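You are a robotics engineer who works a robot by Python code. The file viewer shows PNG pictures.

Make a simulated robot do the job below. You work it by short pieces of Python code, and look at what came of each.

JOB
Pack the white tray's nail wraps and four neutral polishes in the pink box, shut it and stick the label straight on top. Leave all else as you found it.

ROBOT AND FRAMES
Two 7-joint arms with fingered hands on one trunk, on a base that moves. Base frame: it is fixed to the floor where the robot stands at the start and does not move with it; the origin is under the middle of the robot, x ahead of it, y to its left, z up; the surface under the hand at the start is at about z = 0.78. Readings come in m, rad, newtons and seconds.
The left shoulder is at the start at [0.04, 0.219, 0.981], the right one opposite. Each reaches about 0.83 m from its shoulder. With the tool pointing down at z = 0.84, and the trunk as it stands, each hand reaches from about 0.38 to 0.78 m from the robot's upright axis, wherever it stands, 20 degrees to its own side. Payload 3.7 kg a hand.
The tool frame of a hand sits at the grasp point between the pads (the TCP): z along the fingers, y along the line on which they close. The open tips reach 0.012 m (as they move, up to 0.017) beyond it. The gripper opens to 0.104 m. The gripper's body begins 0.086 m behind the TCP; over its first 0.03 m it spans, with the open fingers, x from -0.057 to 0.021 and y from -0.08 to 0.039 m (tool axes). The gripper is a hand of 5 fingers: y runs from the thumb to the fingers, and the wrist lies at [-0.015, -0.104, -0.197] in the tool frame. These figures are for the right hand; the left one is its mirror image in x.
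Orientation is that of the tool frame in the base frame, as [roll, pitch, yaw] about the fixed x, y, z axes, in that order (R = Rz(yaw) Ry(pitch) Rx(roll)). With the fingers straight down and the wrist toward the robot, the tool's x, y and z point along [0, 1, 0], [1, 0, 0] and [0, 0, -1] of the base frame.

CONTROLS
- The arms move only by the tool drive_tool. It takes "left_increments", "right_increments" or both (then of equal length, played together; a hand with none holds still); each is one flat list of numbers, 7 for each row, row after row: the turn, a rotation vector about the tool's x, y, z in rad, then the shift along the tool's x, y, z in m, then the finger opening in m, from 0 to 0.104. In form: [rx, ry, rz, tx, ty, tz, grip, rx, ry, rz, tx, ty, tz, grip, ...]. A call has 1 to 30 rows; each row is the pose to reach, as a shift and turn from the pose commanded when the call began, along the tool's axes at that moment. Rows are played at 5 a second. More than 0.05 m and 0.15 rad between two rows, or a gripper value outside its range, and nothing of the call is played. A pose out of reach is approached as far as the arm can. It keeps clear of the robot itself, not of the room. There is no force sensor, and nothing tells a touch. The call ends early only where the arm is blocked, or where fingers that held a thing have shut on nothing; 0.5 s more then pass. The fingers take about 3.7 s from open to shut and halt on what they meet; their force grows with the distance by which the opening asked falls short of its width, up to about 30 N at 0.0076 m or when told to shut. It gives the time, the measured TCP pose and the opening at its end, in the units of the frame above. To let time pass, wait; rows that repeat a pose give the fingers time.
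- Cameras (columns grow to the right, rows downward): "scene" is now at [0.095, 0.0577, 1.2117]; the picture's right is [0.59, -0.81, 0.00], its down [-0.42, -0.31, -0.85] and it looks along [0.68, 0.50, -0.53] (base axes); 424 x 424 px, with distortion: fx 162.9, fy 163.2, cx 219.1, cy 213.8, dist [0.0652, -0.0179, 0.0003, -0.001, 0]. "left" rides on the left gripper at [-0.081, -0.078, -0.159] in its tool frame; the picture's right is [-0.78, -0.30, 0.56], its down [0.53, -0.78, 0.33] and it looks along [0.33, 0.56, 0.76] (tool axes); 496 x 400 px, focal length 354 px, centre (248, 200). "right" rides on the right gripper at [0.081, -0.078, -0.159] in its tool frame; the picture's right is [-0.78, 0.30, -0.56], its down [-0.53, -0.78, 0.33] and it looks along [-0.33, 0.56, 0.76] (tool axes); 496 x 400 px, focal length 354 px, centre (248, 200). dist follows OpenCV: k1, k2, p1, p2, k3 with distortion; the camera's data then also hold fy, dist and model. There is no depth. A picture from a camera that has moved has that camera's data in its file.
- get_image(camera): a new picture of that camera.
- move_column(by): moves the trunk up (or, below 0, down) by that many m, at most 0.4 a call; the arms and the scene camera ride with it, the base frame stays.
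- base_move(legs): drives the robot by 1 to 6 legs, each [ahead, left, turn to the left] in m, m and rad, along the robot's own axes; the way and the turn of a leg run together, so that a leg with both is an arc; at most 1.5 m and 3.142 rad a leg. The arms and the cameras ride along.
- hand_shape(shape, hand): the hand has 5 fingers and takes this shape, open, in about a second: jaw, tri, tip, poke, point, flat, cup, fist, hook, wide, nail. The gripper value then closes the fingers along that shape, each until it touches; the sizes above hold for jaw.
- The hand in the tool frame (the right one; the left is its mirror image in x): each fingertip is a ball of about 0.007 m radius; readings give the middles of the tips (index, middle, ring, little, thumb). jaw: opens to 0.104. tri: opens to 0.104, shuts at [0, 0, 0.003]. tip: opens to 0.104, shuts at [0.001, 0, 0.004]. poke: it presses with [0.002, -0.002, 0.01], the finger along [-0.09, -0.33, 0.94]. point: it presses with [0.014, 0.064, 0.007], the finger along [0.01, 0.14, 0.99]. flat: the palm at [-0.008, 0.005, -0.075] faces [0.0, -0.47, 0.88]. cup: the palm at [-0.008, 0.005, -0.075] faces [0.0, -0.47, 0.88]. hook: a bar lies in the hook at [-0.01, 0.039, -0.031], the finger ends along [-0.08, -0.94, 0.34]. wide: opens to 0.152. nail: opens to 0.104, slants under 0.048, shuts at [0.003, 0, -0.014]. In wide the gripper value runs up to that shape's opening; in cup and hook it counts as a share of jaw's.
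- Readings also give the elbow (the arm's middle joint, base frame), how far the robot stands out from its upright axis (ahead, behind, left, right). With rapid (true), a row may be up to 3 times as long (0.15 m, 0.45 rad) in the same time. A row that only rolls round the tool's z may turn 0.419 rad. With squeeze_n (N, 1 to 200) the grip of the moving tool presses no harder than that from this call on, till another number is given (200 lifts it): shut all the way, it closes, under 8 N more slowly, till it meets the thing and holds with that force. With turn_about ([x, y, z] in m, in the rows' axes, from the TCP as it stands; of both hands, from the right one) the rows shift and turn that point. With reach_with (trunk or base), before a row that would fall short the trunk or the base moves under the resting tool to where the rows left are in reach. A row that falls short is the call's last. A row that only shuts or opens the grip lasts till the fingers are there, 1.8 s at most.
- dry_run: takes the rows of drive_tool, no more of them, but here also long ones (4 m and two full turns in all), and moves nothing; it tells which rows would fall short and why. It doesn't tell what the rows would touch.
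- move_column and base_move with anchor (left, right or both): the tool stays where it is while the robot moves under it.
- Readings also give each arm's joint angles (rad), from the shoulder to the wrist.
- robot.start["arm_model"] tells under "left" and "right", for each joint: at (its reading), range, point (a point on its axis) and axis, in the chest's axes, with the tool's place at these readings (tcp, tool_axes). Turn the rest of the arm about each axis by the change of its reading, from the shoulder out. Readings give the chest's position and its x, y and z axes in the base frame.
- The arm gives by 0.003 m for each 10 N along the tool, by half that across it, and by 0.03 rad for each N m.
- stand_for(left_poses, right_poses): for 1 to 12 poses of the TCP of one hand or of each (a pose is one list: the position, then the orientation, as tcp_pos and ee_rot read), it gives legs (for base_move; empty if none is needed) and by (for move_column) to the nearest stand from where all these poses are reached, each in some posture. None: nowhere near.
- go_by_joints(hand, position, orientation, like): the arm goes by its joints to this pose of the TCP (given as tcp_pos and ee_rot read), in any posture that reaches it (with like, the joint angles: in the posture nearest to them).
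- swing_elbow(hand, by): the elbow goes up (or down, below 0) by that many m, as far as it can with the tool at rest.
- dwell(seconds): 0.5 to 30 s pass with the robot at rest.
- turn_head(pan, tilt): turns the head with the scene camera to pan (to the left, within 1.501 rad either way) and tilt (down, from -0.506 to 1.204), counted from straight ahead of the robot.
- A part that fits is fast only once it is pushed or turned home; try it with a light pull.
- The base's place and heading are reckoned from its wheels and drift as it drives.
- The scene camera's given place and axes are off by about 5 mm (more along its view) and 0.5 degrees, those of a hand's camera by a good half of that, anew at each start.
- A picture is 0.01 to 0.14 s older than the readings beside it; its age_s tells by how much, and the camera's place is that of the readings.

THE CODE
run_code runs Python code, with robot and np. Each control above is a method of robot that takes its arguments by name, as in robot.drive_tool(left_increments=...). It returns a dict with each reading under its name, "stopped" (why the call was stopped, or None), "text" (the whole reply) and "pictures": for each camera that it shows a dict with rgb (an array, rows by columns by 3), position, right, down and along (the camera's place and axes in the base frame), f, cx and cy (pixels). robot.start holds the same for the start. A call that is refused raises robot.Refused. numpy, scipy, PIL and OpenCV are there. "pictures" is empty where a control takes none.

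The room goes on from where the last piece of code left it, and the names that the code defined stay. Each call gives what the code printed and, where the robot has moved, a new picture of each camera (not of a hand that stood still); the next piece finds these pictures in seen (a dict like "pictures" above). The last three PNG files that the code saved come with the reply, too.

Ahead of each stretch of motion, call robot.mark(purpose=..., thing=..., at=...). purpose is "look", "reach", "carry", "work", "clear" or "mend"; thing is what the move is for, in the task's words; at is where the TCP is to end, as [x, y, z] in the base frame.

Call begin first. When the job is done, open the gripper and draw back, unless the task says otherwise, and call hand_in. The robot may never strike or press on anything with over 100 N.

Request:
begin()

```text
The code runs in /workdir/runs/start0.
clock: 0.0
left_tcp_pos: [0.3419, 0.4558, 0.9964]
left_ee_rot: [3.14, 0.0, 1.571]
left_finger_gap: 0.1036
left_shape: jaw
left_fingertips: [[-0.0051, 0.0576, 0.0037], [0.0112, 0.0586, 0.0046], [0.0281, 0.0603, 0.0004], [0.0435, 0.0575, -0.0188], [-0.0003, -0.0598, 0.0017]]
left_joint angles: [0.824, 1.911, -0.276, 1.925, 1.859, -1.379, 0.248]
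left_elbow: [-0.0229, 0.5182, 1.0621]
right_tcp_pos: [0.4197, 0.068, 0.9431]
right_ee_rot: [-3.14, 0.001, 1.57]
right_finger_gap: 0.1036
right_shape: jaw
right_fingertips: [[0.0062, 0.0578, 0.0032], [-0.0106, 0.0591, 0.0043], [-0.0281, 0.0593, 0.0], [-0.0427, 0.057, -0.0185], [0.0, -0.0591, 0.0016]]
right_joint angles: [2.021, 0.133, -1.494, 1.77, -1.752, 1.656, -1.518]
right_elbow: [0.3258, -0.2422, 1.1217]
trunk travel left (down, up): [-0.217, 0.254]
robot x, y, heading: [0.0011, 0.001, -0.0]
stands out: [0.496, 0.431, 0.591, 0.292]
chest position: [-0.0004, 0.0018, 0.9801]
chest axes: [[1.0, 0.0, -0.0002], [0.0, 1.0, -0.0023], [0.0002, 0.0023, 1.0]]
head pan, tilt: [0.634, 0.555]
at 0 s; pictures: scene, right, left
```

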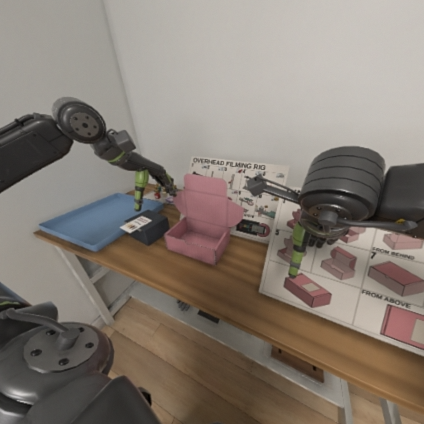

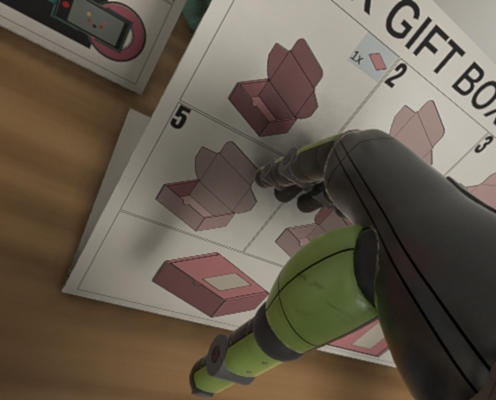

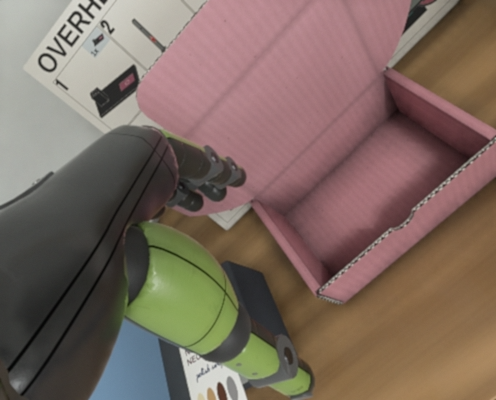

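```python
import cv2, os, pickle
from PIL import Image
print(robot.start.keys())
print(robot.start['text'])
print(robot.start['arm_model'])
def save(p,name,s=2,crop=None):
    im=p['rgb'] if isinstance(p,dict) else p
    if crop is not None:
        x0,y0,x1,y1=crop; im=im[y0:y1,x0:x1]
    im=cv2.resize(im,None,fx=s,fy=s,interpolation=cv2.INTER_CUBIC)
    Image.fromarray(im).save(name)
P=robot.start['pictures']
print({k:v for k,v in P['scene'].items() if k!='rgb'})
save(P['scene'],'s0.png',3)
save(P['left'],'l0.png',2)
save(P['right'],'r0.png',2)
```

```text
dict_keys(['stopped', 'text', 'clock', 'left_tcp_pos', 'left_ee_rot', 'left_finger_gap', 'left_shape', 'left_fingertips', 'left_joint angles', 'left_elbow', 'right_tcp_pos', 'right_ee_rot', 'right_finger_gap', 'right_shape', 'right_fingertips', 'right_joint angles', 'right_elbow', 'trunk travel left (down, up)', 'robot x, y, heading', 'stands out', 'chest position', 'chest axes', 'head pan, tilt', 'pictures', 'arm_model'])
clock: 0.0
left_tcp_pos: [0.3419, 0.4558, 0.9964]
left_ee_rot: [3.14, 0.0, 1.571]
left_finger_gap: 0.1036
left_shape: jaw
left_fingertips: [[-0.0051, 0.0576, 0.0037], [0.0112, 0.0586, 0.0046], [0.0281, 0.0603, 0.0004], [0.0435, 0.0575, -0.0188], [-0.0003, -0.0598, 0.0017]]
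left_joint angles: [0.824, 1.911, -0.276, 1.925, 1.859, -1.379, 0.248]
left_elbow: [-0.0229, 0.5182, 1.0621]
right_tcp_pos: [0.4197, 0.068, 0.9431]
right_ee_rot: [-3.14, 0.001, 1.57]
right_finger_gap: 0.1036
right_shape: jaw
right_fingertips: [[0.0062, 0.0578, 0.0032], [-0.0106, 0.0591, 0.0043], [-0.0281, 0.0593, 0.0], [-0.0427, 0.057, -0.0185], [0.0, -0.0591, 0.0016]]
right_joint angles: [2.021, 0.133, -1.494, 1.77, -1.752, 1.656, -1.518]
right_elbow: [0.3258, -0.2422, 1.1217]
trunk travel left (down, up): [-0.217, 0.254]
robot x, y, heading: [0.0011, 0.001, -0.0]
stands out: [0.496, 0.431, 0.591, 0.292]
chest position: [-0.0004, 0.0018, 0.9801]
chest axes: [[1.0, 0.0, -0.0002], [0.0, 1.0, -0.0023], [0.0002, 0.0023, 1.0]]
head pan, tilt: [0.634, 0.555]
{'left': {'at': [0.82467, 1.91131, -0.27663, 1.92457, 1.85825, -1.37864, 0.24766], 'range': [[-1.15192, 2.96706], [-0.40143, 2.56563], [-2.56563, 2.56563], [0.03491, 2.51327], [-2.86234, 2.86234], [-2.00713, 2.00713], [-3.00197, 3.00197]], 'point': [[0.0398, 0.1484, 0.0009], [0.0398, 0.2169, 0.0011], [0.0165, 0.3065, 0.0229], [-0.0212, 0.5175, 0.0843], [0.062, 0.5132, 0.1316], [0.2362, 0.465, 0.2152], [0.2694, 0.4652, 0.1713]], 'axis': [[0.0, -1.0, -0.0023], [0.6787, -0.0017, 0.7344], [0.2453, -0.9421, -0.2288], [0.4806, 0.3231, -0.8152], [-0.8748, 0.2419, -0.4198], [-0.1952, -0.969, -0.1515], [-0.6024, -0.0034, 0.7982]], 'slides': [False, False, False, False, False, False, False], 'tcp': [0.3408, 0.4508, 0.018], 'tool_axes': [[-0.0005, 1.0, 0.0039], [1.0, 0.0005, 0.0007], [0.0007, 0.0039, -1.0]]}, 'right': {'at': [2.02074, 0.13317, -1.49348, 1.77029, -1.75161, 1.65719, -1.51913], 'range': [[-1.15192, 2.96706], [-0.40143, 2.56563], [-2.56563, 2.56563], [0.03491, 2.51327], [-2.86234, 2.86234], [-2.00713, 2.00713], [-3.00197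, 3.00197]], 'point': [[0.0398, -0.1529, 0.0002], [0.0398, -0.2214, 0.0001], [0.1247, -0.2341, 0.0411], [0.3246, -0.2441, 0.1394], [0.3337, -0.1496, 0.1522], [0.3152, 0.0485, 0.1605], [0.3483, 0.0487, 0.1165]], 'axis': [[0.0, -1.0, -0.0023], [0.4351, 0.0021, -0.9004], [0.8924, -0.1338, 0.4309], [-0.443, -0.0786, 0.8931], [-0.0929, 0.9948, 0.0415], [-0.7975, -0.0494, -0.6013], [0.602, 0.0028, -0.7985]], 'slides': [False, False, False, False, False, False, False], 'tcp': [0.4197, 0.0642, -0.0367], 'tool_axes': [[0.0, 1.0, 0.0036], [1.0, 0.0, 0.0002], [0.0002, 0.0036, -1.0]]}}
{'position': array([0.095 , 0.0577, 1.2117]), 'right': array([ 0.5923, -0.8057,  0.0017]), 'down': array([-0.4245, -0.3138, -0.8493]), 'along': array([ 0.6849,  0.5023, -0.5279]), 'f': 162.9, 'cx': 219.1, 'cy': 213.8, 'fy': 163.2, 'dist': array([ 0.0652, -0.0179,  0.0003, -0.001 ,  0.    ]), 'model': 'radial', 'age_s': 0.07}
at 0 s; pictures: s0.png, l0.png, r0.png
```

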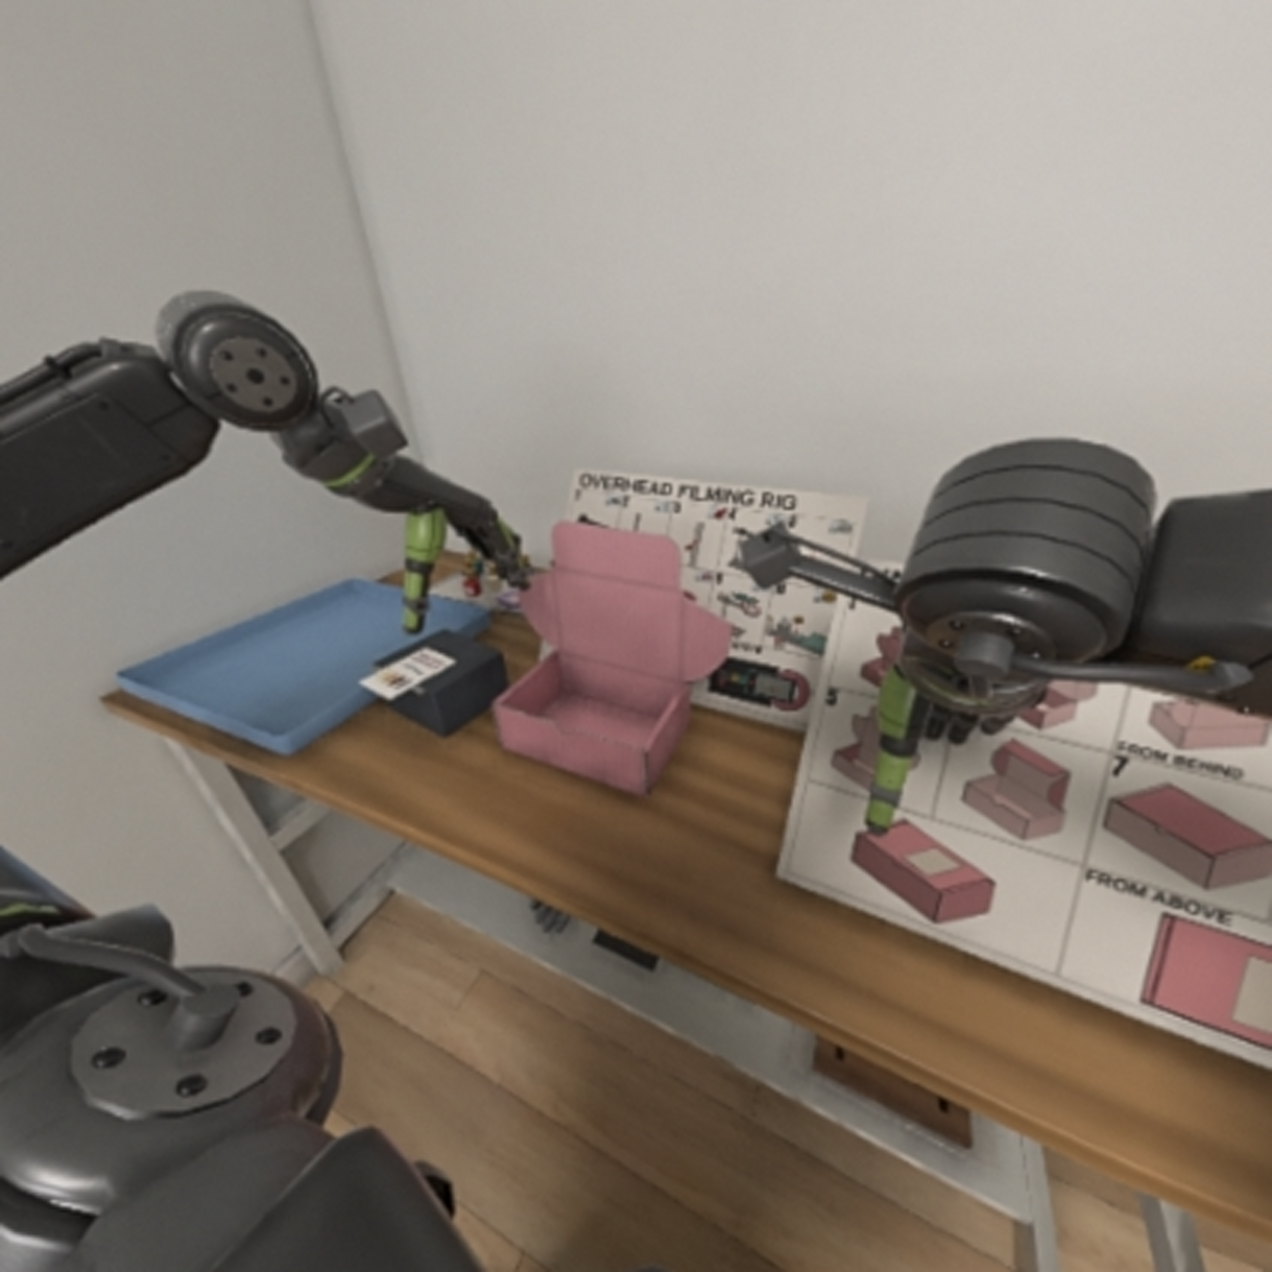

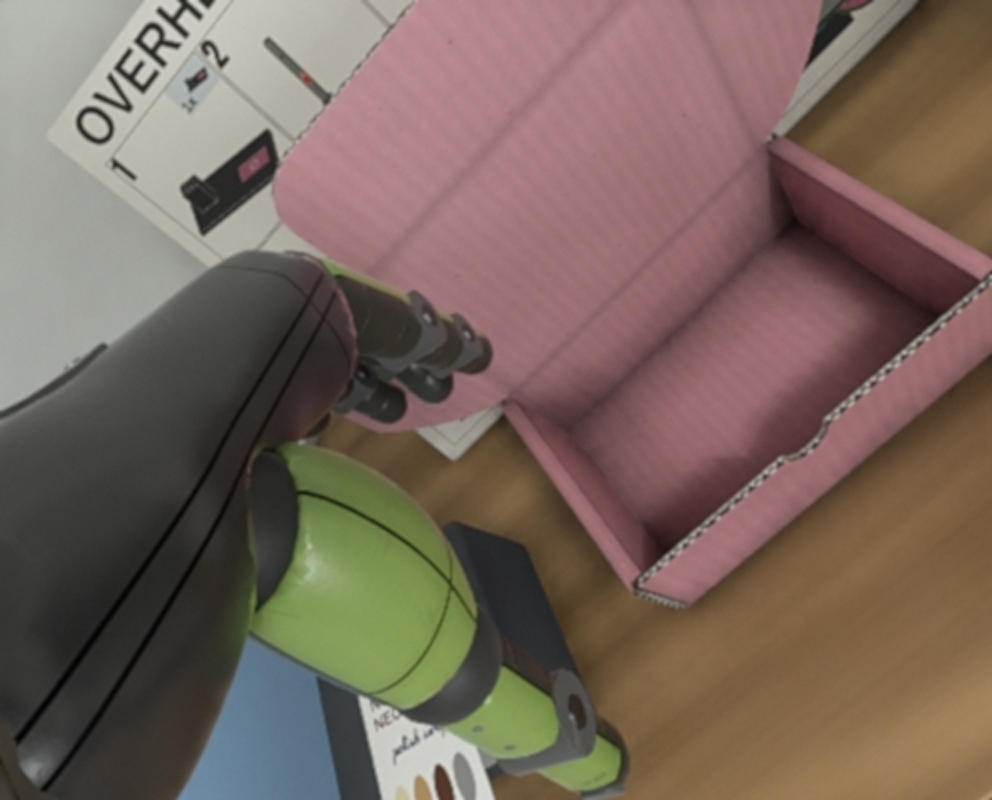

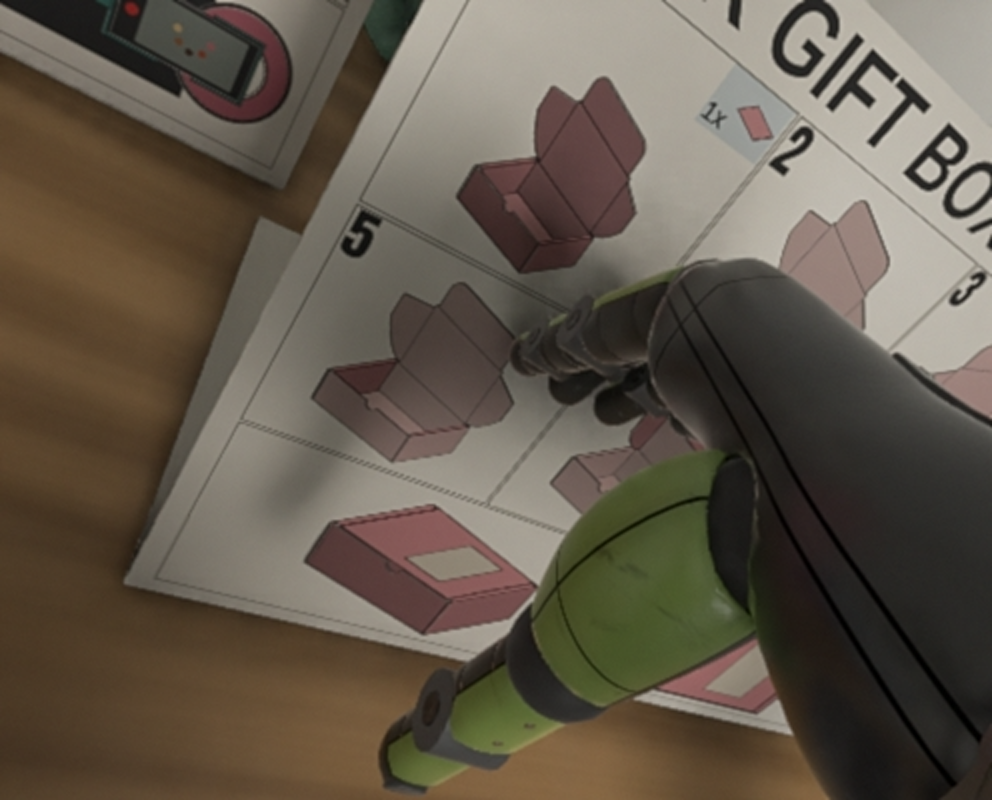

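```python
robot.mark(purpose="look", thing="the box's instruction sheet and the table", at=[0.4197,0.068,0.9431])
r=robot.turn_head(pan=-0.35,tilt=0.6)
print(r['text'])
p1=robot.get_image(camera='scene')
print(p1.keys())
p1=p1['pictures']['scene']
save(p1,'s1.png',3)
```

```text
clock: 1.7
left_tcp_pos: [0.3417, 0.4555, 0.9962]
left_ee_rot: [3.14, 0.002, 1.571]
left_finger_gap: 0.1036
left_shape: jaw
left_fingertips: [[-0.0051, 0.0576, 0.0037], [0.0112, 0.0586, 0.0046], [0.0281, 0.0603, 0.0004], [0.0435, 0.0575, -0.0188], [-0.0003, -0.0598, 0.0017]]
left_joint angles: [0.826, 1.911, -0.279, 1.925, 1.859, -1.379, 0.248]
left_elbow: [-0.0229, 0.5182, 1.0621]
right_tcp_pos: [0.4197, 0.0676, 0.9434]
right_ee_rot: [-3.14, 0.001, 1.57]
right_finger_gap: 0.1036
right_shape: jaw
right_fingertips: [[0.0062, 0.0578, 0.0032], [-0.0106, 0.0591, 0.0043], [-0.0281, 0.0593, 0.0], [-0.0427, 0.057, -0.0185], [0.0, -0.0591, 0.0016]]
right_joint angles: [2.021, 0.134, -1.494, 1.77, -1.751, 1.658, -1.52]
right_elbow: [0.3258, -0.2422, 1.1217]
trunk travel left (down, up): [-0.217, 0.254]
robot x, y, heading: [0.0011, 0.001, -0.0]
stands out: [0.496, 0.431, 0.591, 0.292]
chest position: [-0.0004, 0.0018, 0.9801]
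chest axes: [[1.0, 0.0, -0.0002], [0.0, 1.0, -0.0022], [0.0002, 0.0022, 1.0]]
head pan, tilt: [-0.349, 0.602]
dict_keys(['stopped', 'text', 'taken', 'pictures'])
at 2 s; pictures: scene, s1.png
```

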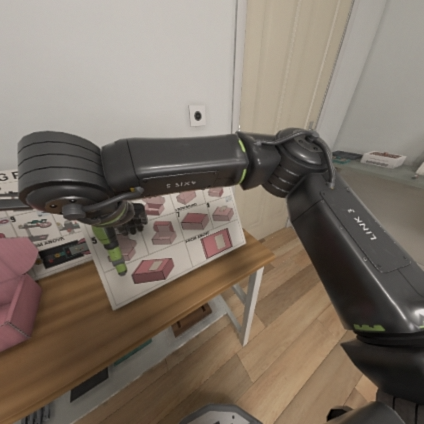

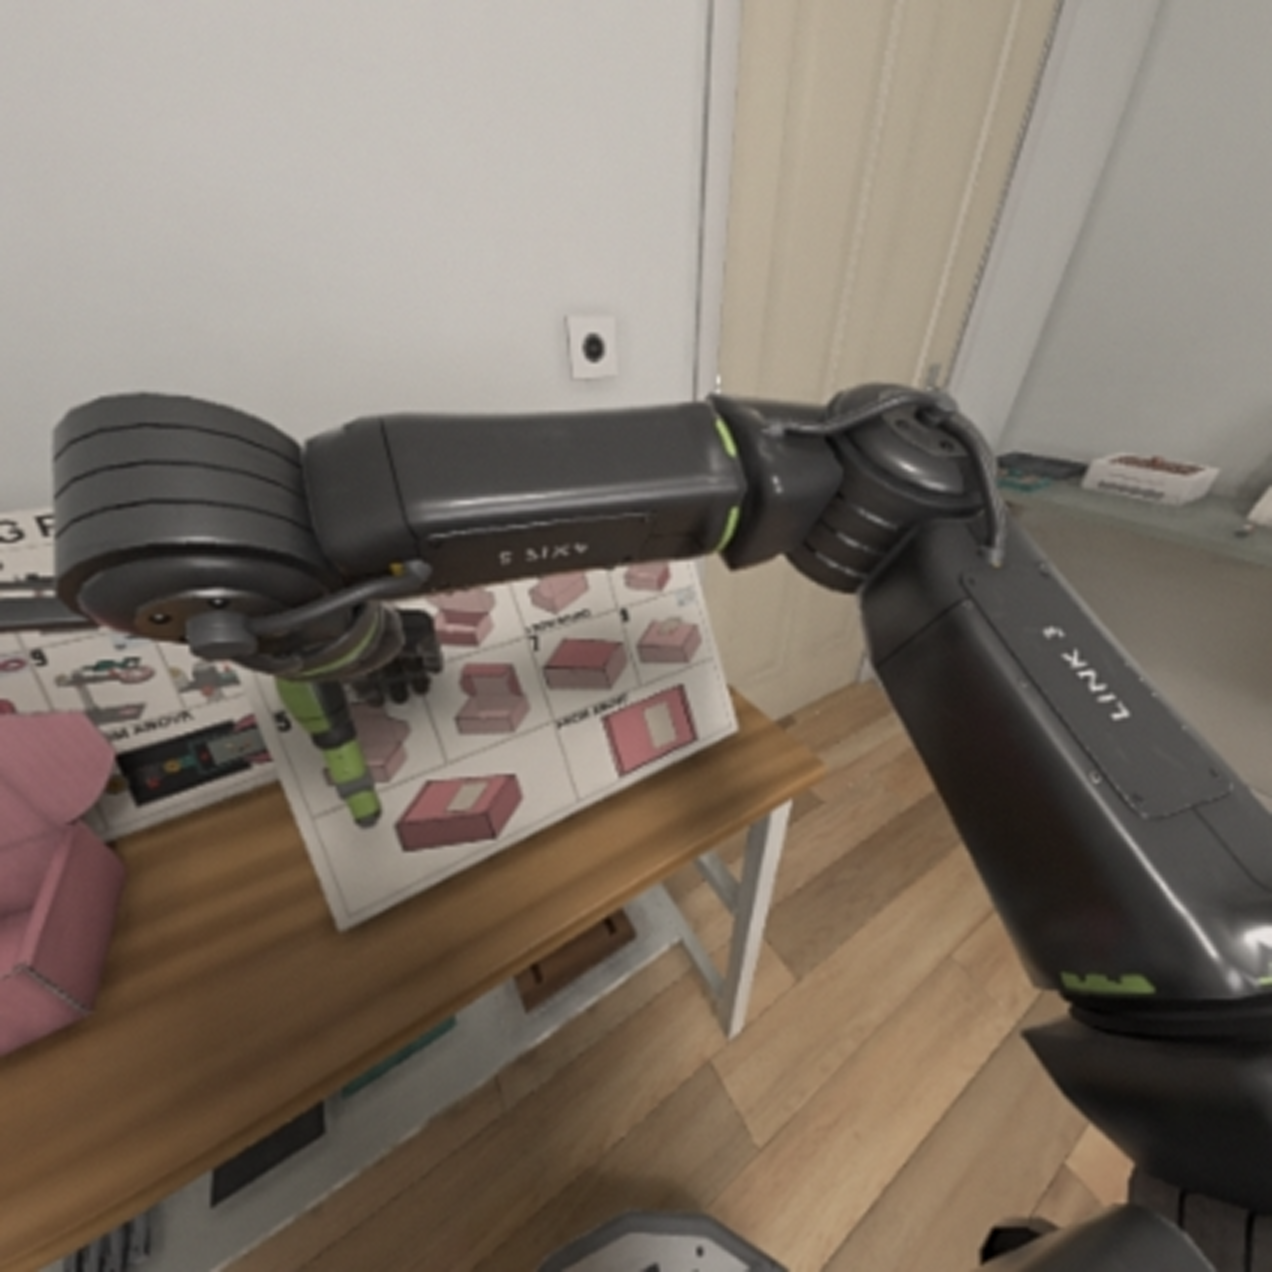

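```python
robot.mark(purpose="look", thing="the white tray", at=[0.4197,0.068,0.9431])
r=robot.turn_head(pan=-1.5,tilt=0.35)
p2=robot.get_image(camera='scene')['pictures']['scene']
save(p2,'s2.png',3)
print({k:v for k,v in p2.items() if k!='rgb'})
```

```text
{'position': array([ 0.0273, -0.0935,  1.2313]), 'right': array([-9.973e-01, -7.390e-02,  3.000e-04]), 'down': array([-0.0256,  0.3419, -0.9394]), 'along': array([ 0.0693, -0.9368, -0.3429]), 'f': 162.9, 'cx': 219.1, 'cy': 213.8, 'fy': 163.2, 'dist': array([ 0.0652, -0.0179,  0.0003, -0.001 ,  0.    ]), 'model': 'radial', 'age_s': 0.079}
at 3 s; pictures: scene, s2.png
```

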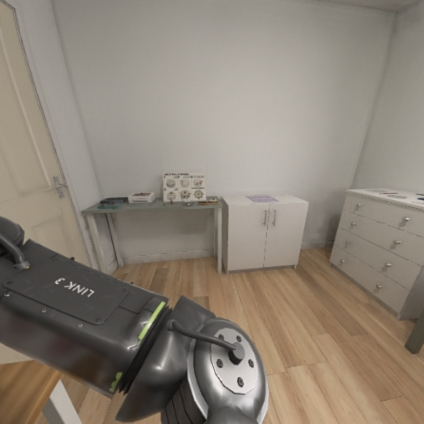

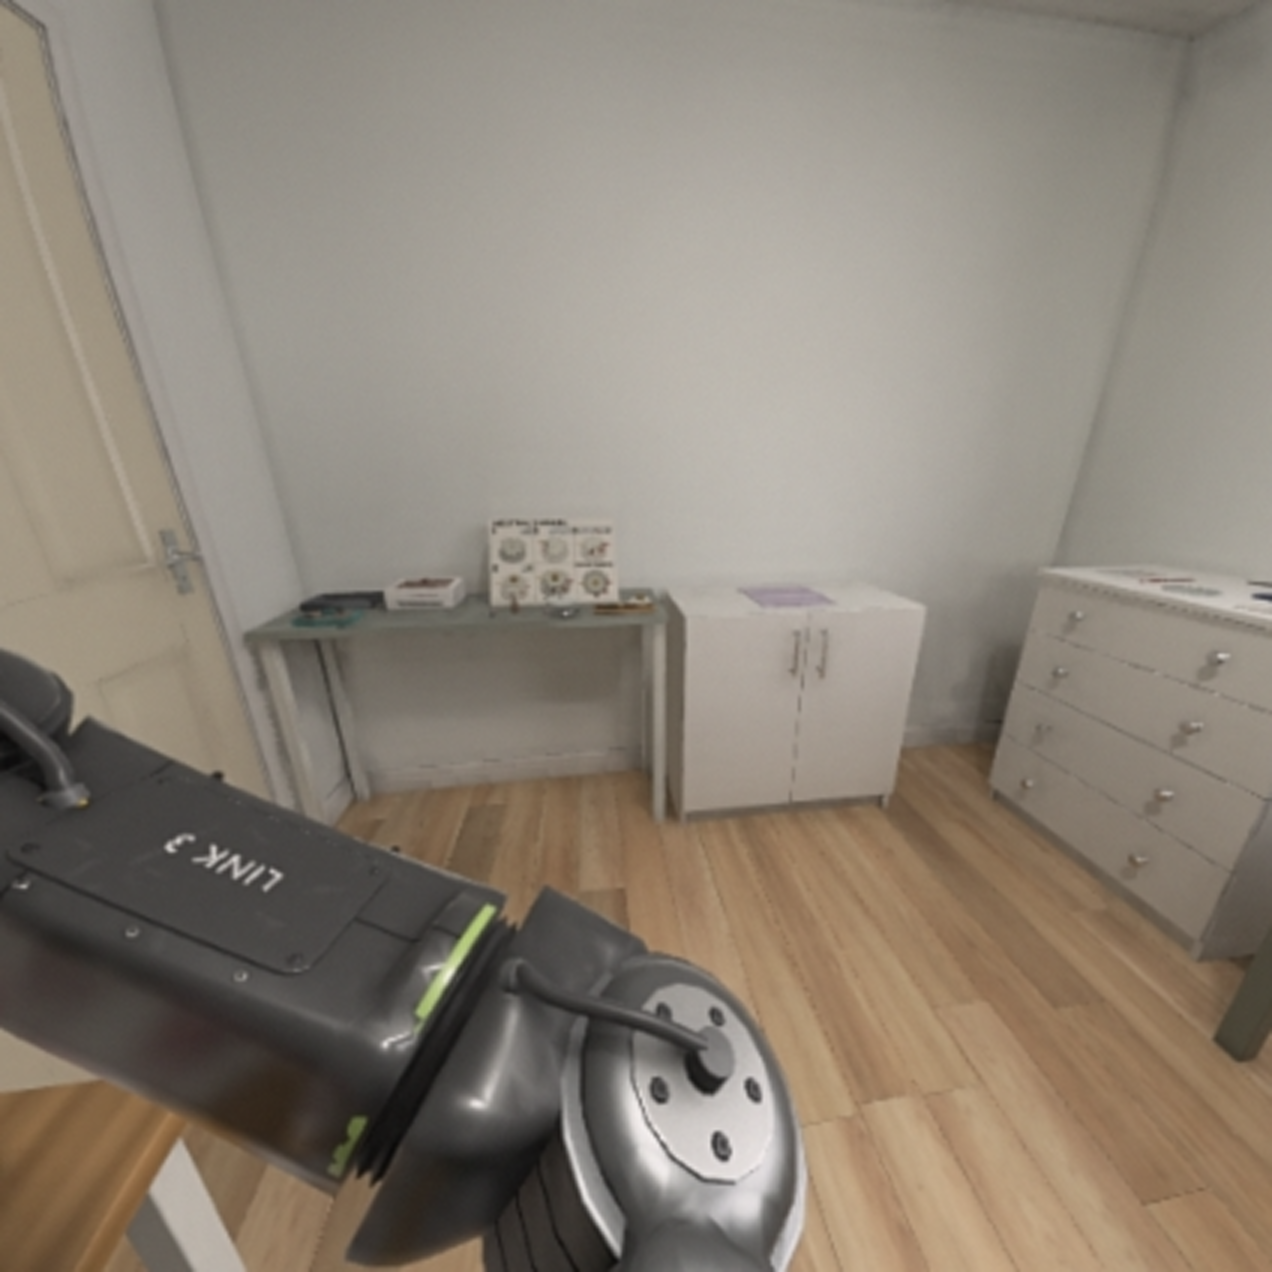

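```python
robot.mark(purpose="look", thing="the white tray", at=[0.3419,0.4558,0.9964])
r=robot.turn_head(pan=1.1,tilt=0.5)
p3=robot.get_image(camera='scene')['pictures']['scene']
save(p3,'s3.png',3)
save(p3,'s3c.png',7,(130,140,310,280))
print({k:v for k,v in p3.items() if k!='rgb'})
```

```text
{'position': array([0.063 , 0.0866, 1.2169]), 'right': array([ 0.891 , -0.454 ,  0.0009]), 'down': array([-0.2174, -0.4284, -0.877 ]), 'along': array([ 0.3986,  0.7812, -0.4804]), 'f': 162.9, 'cx': 219.1, 'cy': 213.8, 'fy': 163.2, 'dist': array([ 0.0652, -0.0179,  0.0003, -0.001 ,  0.    ]), 'model': 'radial', 'age_s': 0.085}
at 6 s; pictures: scene, s3.png, s3c.png
```

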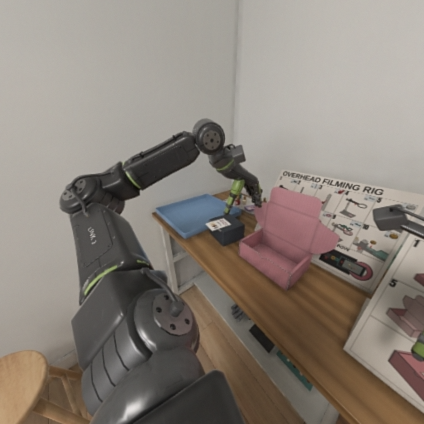

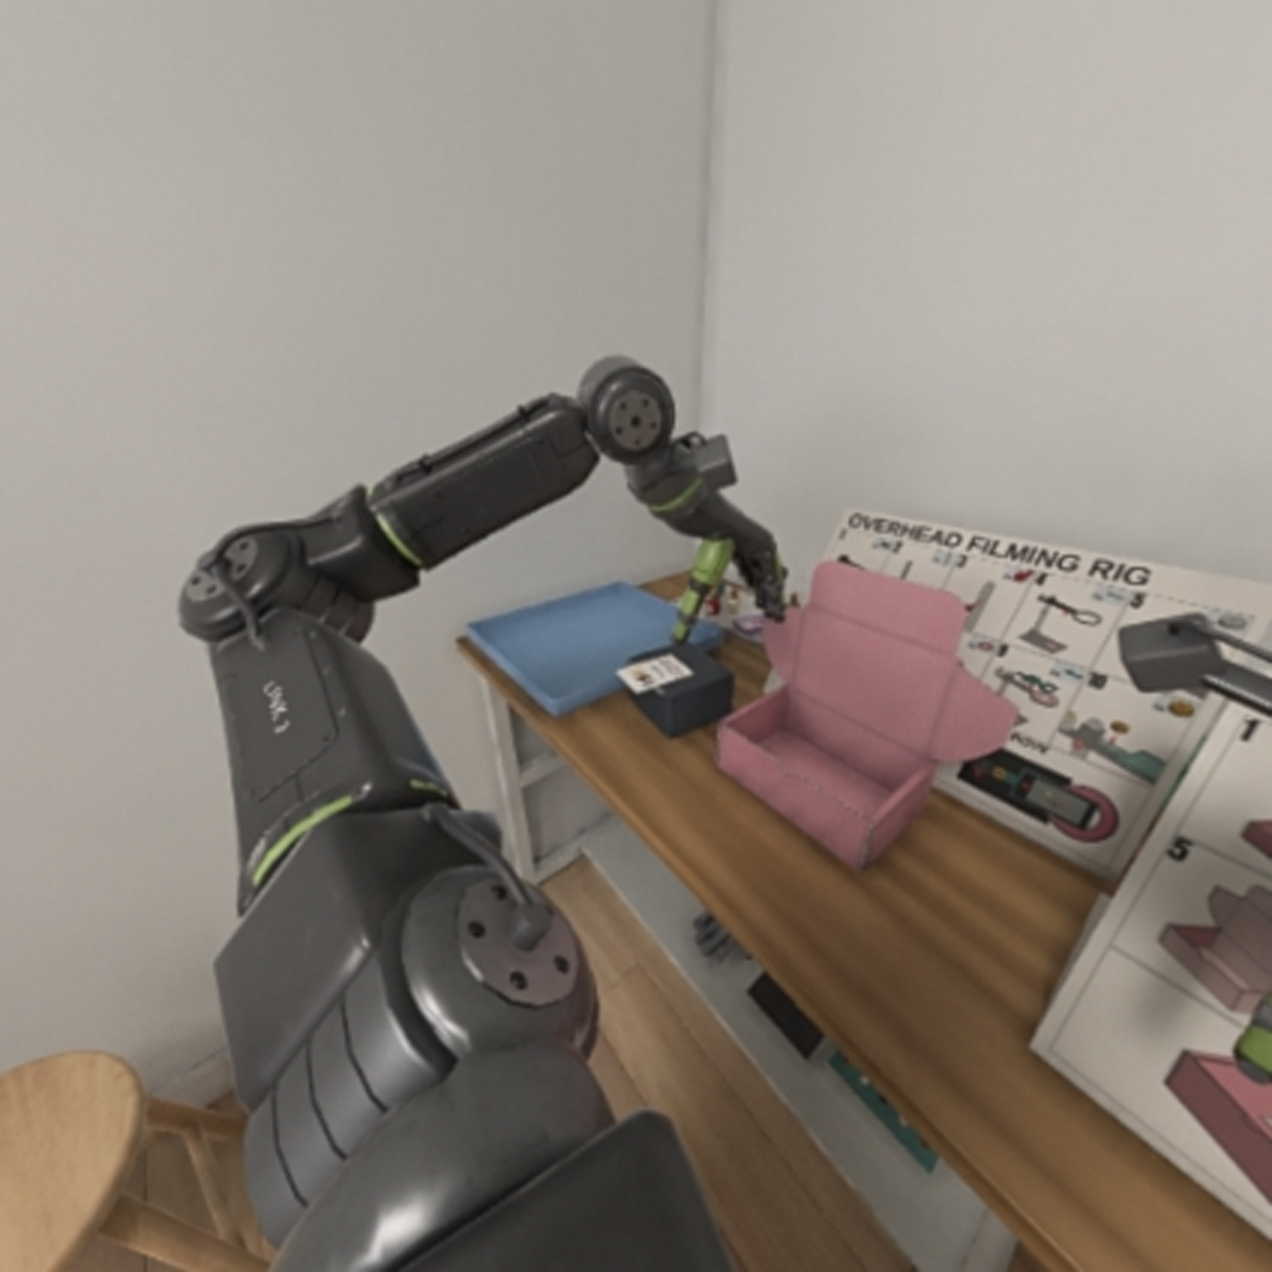

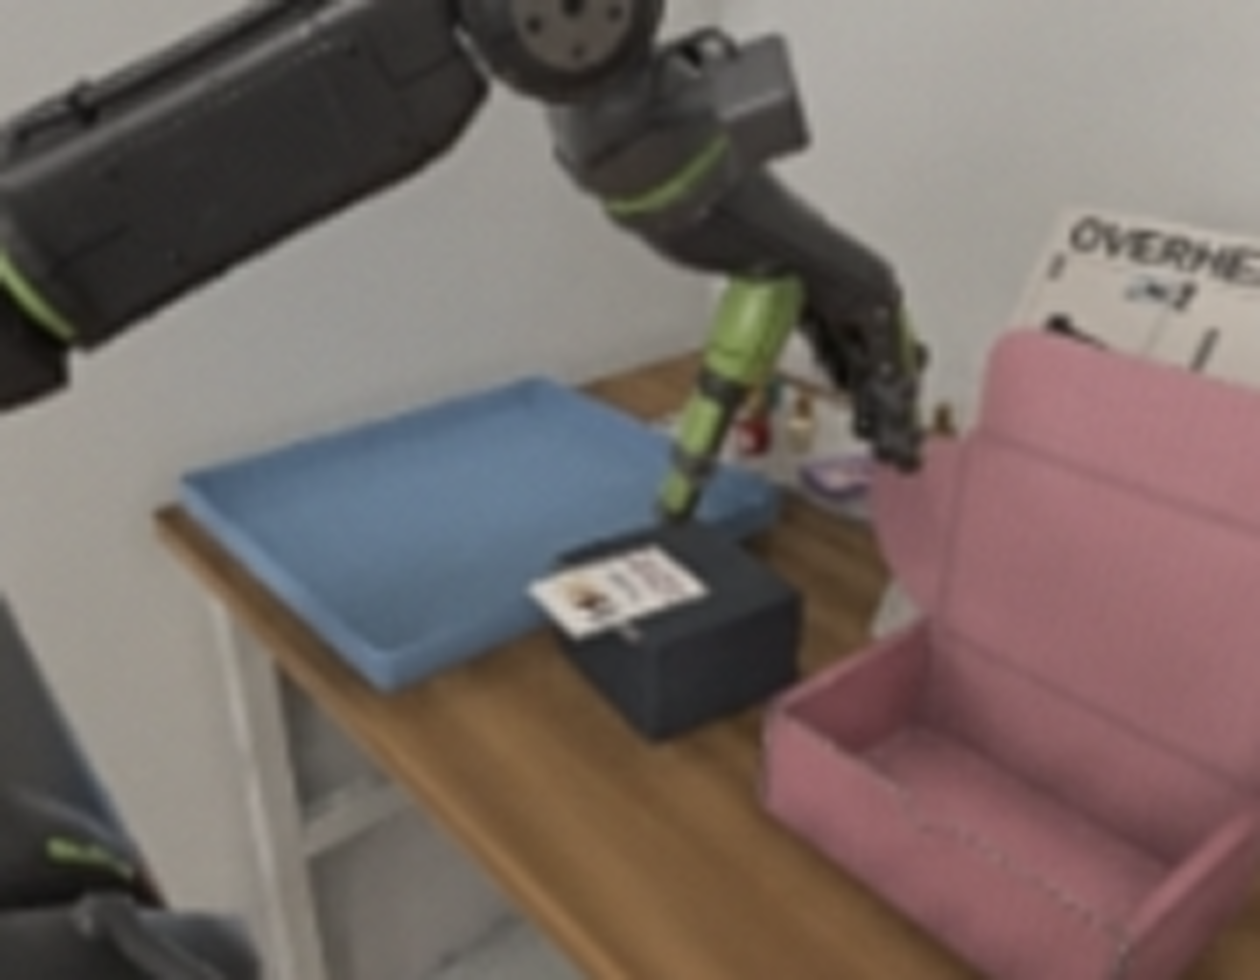

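```python
from scipy.spatial.transform import Rotation as Rot, Slerp
from scipy.optimize import least_squares
np.set_printoptions(precision=4,suppress=True,linewidth=160)
def camK(p):
    return np.array([[p['f'],0,p['cx']],[0,p.get('fy',p['f']),p['cy']],[0,0,1.]]), np.array(p.get('dist',np.zeros(5)),float)
def camR(p):
    R=np.array([p['right'],p['down'],p['along']],float).T
    U,_,Vt=np.linalg.svd(R); return U@Vt
def ray(p,u,v):
    K,d=camK(p)
    xy=cv2.undistortPointsIter(np.array([[[u,v]]],float),K,d,None,None,(3,100,1e-9))[0,0]
    r=camR(p)@np.array([xy[0],xy[1],1]); return np.array(p['position'],float), r/np.linalg.norm(r)
def onz(p,u,v,z):
    o,r=ray(p,u,v); return o+r*(z-o[2])/r[2]
def proj(p,X):
    K,d=camK(p); X=np.atleast_2d(np.array(X,float)); Xc=(X-p['position'])@camR(p)
    return cv2.projectPoints(Xc,np.zeros(3),np.zeros(3),K,d)[0][:,0]
def tri(obs):
    A=np.zeros((3,3));b=np.zeros(3)
    for p,u,v in obs:
        o,r=ray(p,u,v); M=np.eye(3)-np.outer(r,r); A+=M;b+=M@o
    X=np.linalg.solve(A,b)
    return X,[np.round(proj(p,X)[0]-[u,v],1) for p,u,v in obs]
def S(u,v,s,x0=0,y0=0): return ((u+.5)/s-.5+x0,(v+.5)/s-.5+y0)
s0=P['scene'];l0=P['left'];r0=P['right']
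print('box front-left top',tri([(s0,*S(495,703,3)),(l0,*S(637,590,2)),(p3,*S(717,722,3))]))
print('box back-left top',tri([(s0,*S(556,651,3)),(l0,*S(505,402,2)),(p3,*S(787,686,3))]))
print('box back-right top',tri([(s0,*S(689,683,3)),(l0,*S(776,138,2)),(p3,*S(934,760,3))]))
print('box front-left bottom',tri([(s0,*S(501,747,3)),(l0,*S(688,605,2)),(p3,*S(718,765,3))]))
for n,(u,v) in dict(tableFL=(102,700),tableF=(1270,1220),bFRb=(641,795),bFLb=(501,747),bBRb=(688,725),sheetFL=(778,876),blueFL=(120,688),blueFR=(290,755),blueBR=(492,622),red=(472,593),wraps=(510,600),blockFR=(445,737),blockBR=(507,690),tableBL=(440,550),sheet2L=(540,660),sheet2R=(803,732)).items():
    print(n,onz(s0,*S(u,v,3),0.78))
for n,(u,v) in dict(wallbase=(200,1110),wallbase2=(570,870)).items():
    print(n,onz(p3,*S(u,v,3),0.0))
for z in (0.45,0.55,0.65):
  print('stool',z,[onz(p3,*S(u,v,3),z) for u,v in [(145,1100),(70,1052),(60,1265),(0,1075)]])
print(onz(s0,*S(335,975,3),0))
```

```text
box front-left top (array([0.3522, 0.4837, 0.8407]), [array([0.7, 0.1]), array([-0.2,  7.4]), array([ 1.2, -0.4])])
box back-left top (array([0.4784, 0.5087, 0.8423]), [array([ 1.4, -0.6]), array([1.7, 6.8]), array([ 0.3, -0.6])])
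box back-right top (array([0.5158, 0.3163, 0.8497]), [array([ 0.5, -0.7]), array([1.6, 5.4]), array([ 0.6, -0.3])])
box front-left bottom (array([0.3526, 0.4832, 0.7721]), [array([ 1.9, -0.3]), array([0.6, 6.6]), array([-0. , -0.5])])
tableFL [0.0941 0.982  0.78  ]
tableF [ 0.3615 -0.181   0.78  ]
bFRb [0.3857 0.2942 0.78  ]
bFLb [0.3428 0.48   0.78  ]
bBRb [0.5129 0.3155 0.78  ]
sheetFL [0.388  0.1326 0.78  ]
blueFL [0.115  0.9983 0.78  ]
blueFR [0.1905 0.6708 0.78  ]
blueBR [0.5348 0.7466 0.78  ]
red [0.5853 0.8727 0.78  ]
wraps [0.6098 0.7897 0.78  ]
blockFR [0.3135 0.5511 0.78  ]
blockBR [0.4217 0.5667 0.78  ]
tableBL [0.6812 1.1238 0.78  ]
sheet2L [0.5022 0.5872 0.78  ]
sheet2R [0.5902 0.1896 0.78  ]
wallbase [-0.4959  0.8494  0.    ]
wallbase2 [0.2571 1.0051 0.    ]
stool 0.45 [array([-0.3487,  0.6085,  0.45  ]), array([-0.4481,  0.7134,  0.45  ]), array([-0.387,  0.478,  0.45 ]), array([-0.5154,  0.7191,  0.45  ])]
stool 0.55 [array([-0.295 ,  0.5405,  0.55  ]), array([-0.3814,  0.6317,  0.55  ]), array([-0.3283,  0.427 ,  0.55  ]), array([-0.44  ,  0.6366,  0.55  ])]
stool 0.65 [array([-0.2413,  0.4724,  0.65  ]), array([-0.3148,  0.5499,  0.65  ]), array([-0.2696,  0.3759,  0.65  ]), array([-0.3646,  0.5542,  0.65  ])]
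[0.1325 0.9631 0.    ]
at 6 s; pictures: none, as the robot has not moved
```

```python
robot.mark(purpose="look", thing="the floor on the way to the white tray", at=[0.3419,0.4558,0.9964])
r=robot.turn_head(pan=1.5,tilt=1.05)
p4=robot.get_image(camera='scene')['pictures']['scene']
save(p4,'s4.png',3)
print({k:v for k,v in p4.items() if k!='rgb'})
```

```text
{'position': array([0.0252, 0.0709, 1.1711]), 'right': array([ 0.9973, -0.0733,  0.    ]), 'down': array([-0.0636, -0.8653, -0.4971]), 'along': array([ 0.0364,  0.4958, -0.8677]), 'f': 162.9, 'cx': 219.1, 'cy': 213.8, 'fy': 163.2, 'dist': array([ 0.0652, -0.0179,  0.0003, -0.001 ,  0.    ]), 'model': 'radial', 'age_s': 0.094}
at 8 s; pictures: scene, s4.png
```

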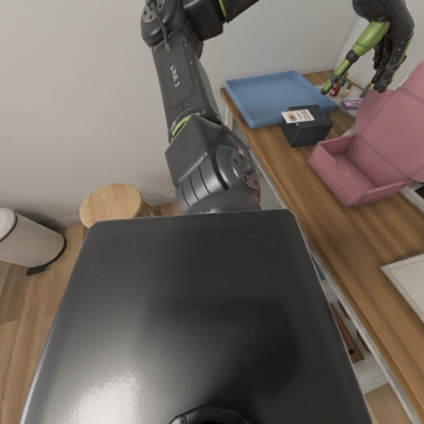

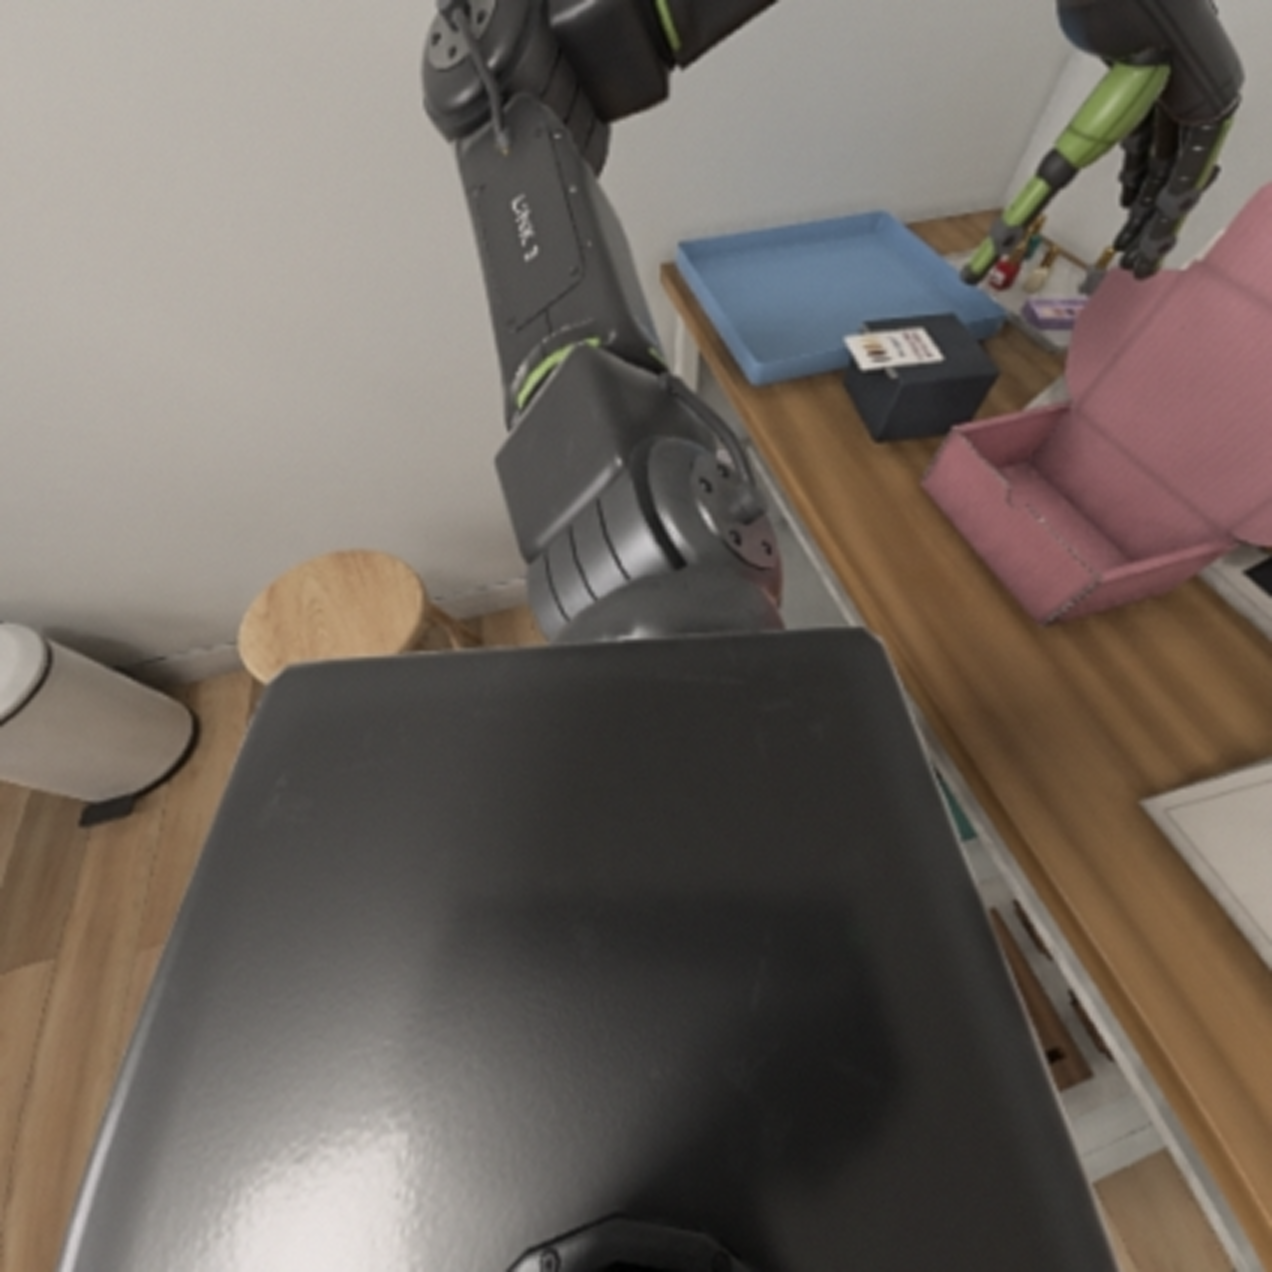

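```python
TH=np.radians(12.95)
def tab(X): 
    X=np.array(X); return np.array([X[0]*np.cos(TH)+X[1]*np.sin(TH),-X[0]*np.sin(TH)+X[1]*np.cos(TH),X[2]])
for z in (0.45,0.5,0.55,0.65):
  print('stool p3',z,[tab(onz(p3,*S(u,v,3),z))[:2] for u,v in [(145,1100),(70,1052),(60,1265),(0,1075),(120,1180)]])
  print('stool p4',z,[tab(onz(p4,*S(u,v,3),z))[:2] for u,v in [(428,600),(350,550),(238,635),(265,680),(400,652)]])
print(tab(onz(p4,*S(483,645,3),0)),tab(onz(p4,*S(520,608,3),0)),tab(onz(p4,*S(200,680,3),0)))
for z in (0.1,0.2,0.3):
  print('base front',[onz(p1,*S(u,v,3),z) for u,v in [(545,1265),(620,1213),(700,1215),(780,1268)]])
print('shelf/legs',tab(onz(p1,*S(735,1037,3),0)),tab(onz(s0,*S(335,975,3),0)))
save(p4,'s4c.png',8,(270,50,400,160))
```

```text
stool p3 0.45 [array([-0.2035,  0.6712]), array([-0.2768,  0.7957]), array([-0.27  ,  0.5526]), array([-0.3411,  0.8163]), array([-0.2229,  0.5981])]
stool p4 0.45 [array([-0.2   ,  0.6601]), array([-0.3256,  0.8153]), array([-0.4966,  0.6765]), array([-0.4499,  0.576 ]), array([-0.2509,  0.5667])]
stool p3 0.5 [array([-0.1849,  0.632 ]), array([-0.2535,  0.7484]), array([-0.2471,  0.5211]), array([-0.3136,  0.7677]), array([-0.2031,  0.5637])]
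stool p4 0.5 [array([-0.1833,  0.6187]), array([-0.3002,  0.7632]), array([-0.4594,  0.634 ]), array([-0.4159,  0.5404]), array([-0.2307,  0.5318])]
stool p3 0.55 [array([-0.1664,  0.5928]), array([-0.2302,  0.7011]), array([-0.2243,  0.4897]), array([-0.2861,  0.7191]), array([-0.1833,  0.5293])]
stool p4 0.55 [array([-0.1667,  0.5773]), array([-0.2749,  0.711 ]), array([-0.4221,  0.5915]), array([-0.3819,  0.5049]), array([-0.2105,  0.4969])]
stool p3 0.65 [array([-0.1293,  0.5145]), array([-0.1835,  0.6065]), array([-0.1785,  0.4268]), array([-0.2311,  0.6218]), array([-0.1437,  0.4605])]
stool p4 0.65 [array([-0.1333,  0.4946]), array([-0.2241,  0.6068]), array([-0.3476,  0.5065]), array([-0.3139,  0.4338]), array([-0.1701,  0.4272])]
[-0.2212  0.8379  0.    ] [-0.1062  0.9294  0.    ] [-0.9058  0.9431  0.    ]
base front [array([0.2559, 0.079 , 0.1   ]), array([ 0.2648, -0.0307,  0.1   ]), array([ 0.2231, -0.1393,  0.1   ]), array([ 0.1425, -0.2234,  0.1   ])]
base front [array([0.2424, 0.0693, 0.2   ]), array([ 0.2505, -0.0305,  0.2   ]), array([ 0.2125, -0.1293,  0.2   ]), array([ 0.1392, -0.2058,  0.2   ])]
base front [array([0.2288, 0.0596, 0.3   ]), array([ 0.2361, -0.0303,  0.3   ]), array([ 0.202 , -0.1193,  0.3   ]), array([ 0.1359, -0.1882,  0.3   ])]
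shelf/legs [ 0.335  -0.3909  0.    ] [0.3449 0.9089 0.    ]
at 8 s; pictures: s4c.png
```

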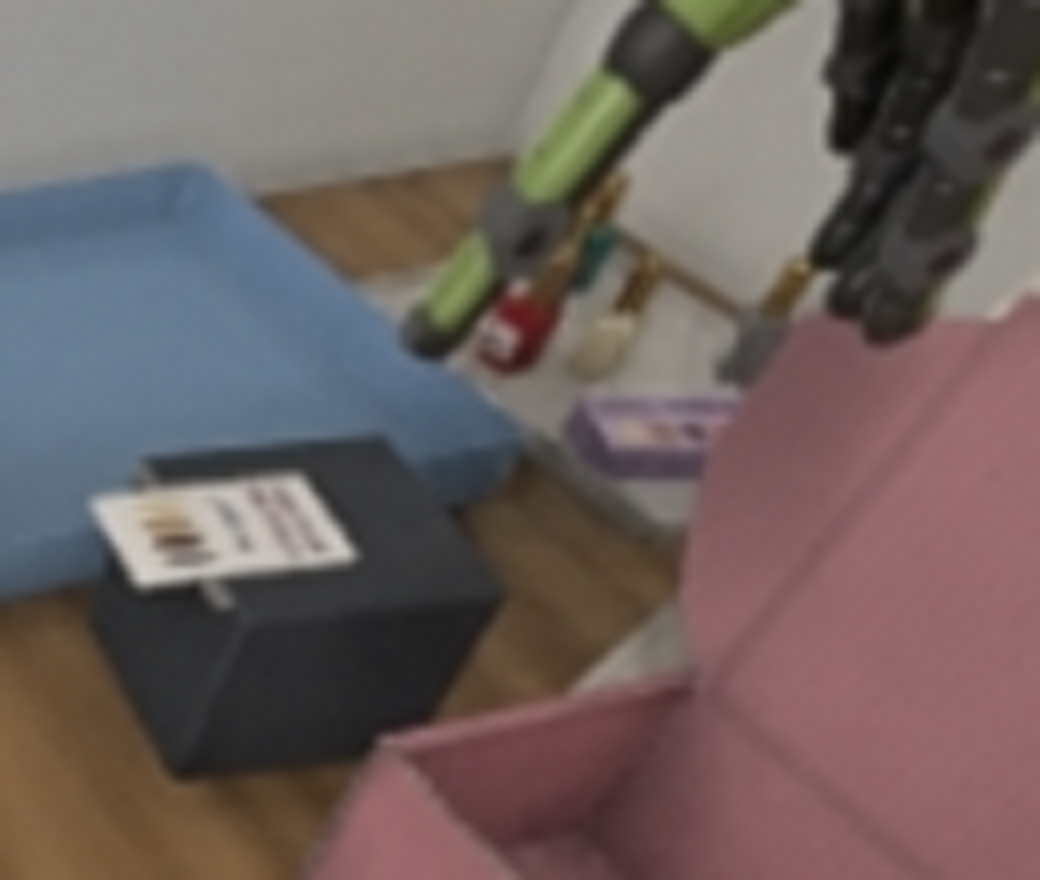

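```python
for n,(u,v) in dict(red=(500,362),cream=(592,368),grey=(738,375),teal=(580,282),wrapsFL=(565,435),wrapsFR=(610,478),trayFR=(670,540),trayB=(700,305),trayL=(400,270),tableBL=(510,158),tableB=(700,290),blueBR=(520,480),sheet=(575,690)).items():
    print(n,tab(onz(p4,*S(u,v,8,270,50),0.782)))
print('wheel?',onz(p1,*S(1010,1235,3),0.1),onz(s0,*S(440,1185,3),0.1))
print('shelf',[tab(onz(s0,*S(600,990,3),z)) for z in (0.1,0.15,0.2)], [tab(onz(s0,*S(392,888,3),z)) for z in (0.1,0.15,0.2)])
AM=robot.start['arm_model']
def fk(h,q):
    m=AM[h]; R=np.eye(3); t=np.zeros(3); pts=[]; axs=[]
    for i in range(7):
        p=np.array(m['point'][i]); a=np.array(m['axis'][i]); a=a/np.linalg.norm(a)
        pts.append(R@p+t); axs.append(R@a)
        Ri=Rot.from_rotvec(a*(q[i]-m['at'][i])).as_matrix()
        t=t+R@(p-Ri@p); R=R@Ri
    return R@np.array(m['tcp'])+t, R@np.array(m['tool_axes']).T, np.array(pts), np.array(axs)
print(fk('left',r['left_joint angles'])[:2])
for yaw in (1.571+0.5,):
  for X in ([0.585,0.87,0.85],[0.66,0.9,0.85]):
    print(robot.stand_for(left_poses=[X+[3.1416,0,yaw]])['text'])
save(p1,'a.png',6,(160,330,380,424))
save(s0,'b.png',6,(80,270,300,424))
```

```text
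red [0.7595 0.7054 0.782 ]
cream [0.8012 0.6836 0.782 ]
grey [0.8679 0.6518 0.782 ]
teal [0.8533 0.7648 0.782 ]
wrapsFL [0.7475 0.6326 0.782 ]
wrapsFR [0.7438 0.5918 0.782 ]
trayFR [0.7366 0.5375 0.782 ]
trayB [0.8986 0.7204 0.782 ]
trayL [0.7664 0.8116 0.782 ]
tableBL [0.9101 0.9118 0.782 ]
tableB [0.9097 0.7344 0.782 ]
blueBR [0.7015 0.6052 0.782 ]
sheet [0.624  0.4556 0.782 ]
wheel? [ 0.0571 -0.5466  0.1   ] [0.0867 0.4593 0.1   ]
shelf [array([0.5046, 0.3309, 0.1   ]), array([0.4867, 0.3176, 0.15  ]), array([0.4687, 0.3043, 0.2   ])] [array([0.5005, 0.8828, 0.1   ]), array([0.4828, 0.8446, 0.15  ]), array([0.465 , 0.8065, 0.2   ])]
(array([0.3406, 0.4506, 0.0178]), array([[-0.0002,  1.    ,  0.0001],
       [ 1.    ,  0.0002,  0.0028],
       [ 0.0028,  0.0001, -1.    ]]))
legs: [[0.15, 0.225, 0.0]]
by: 0.0
legs: [[0.15, 0.375, 0.0]]
by: 0.1
at 8 s; pictures: scene, a.png, b.png
```

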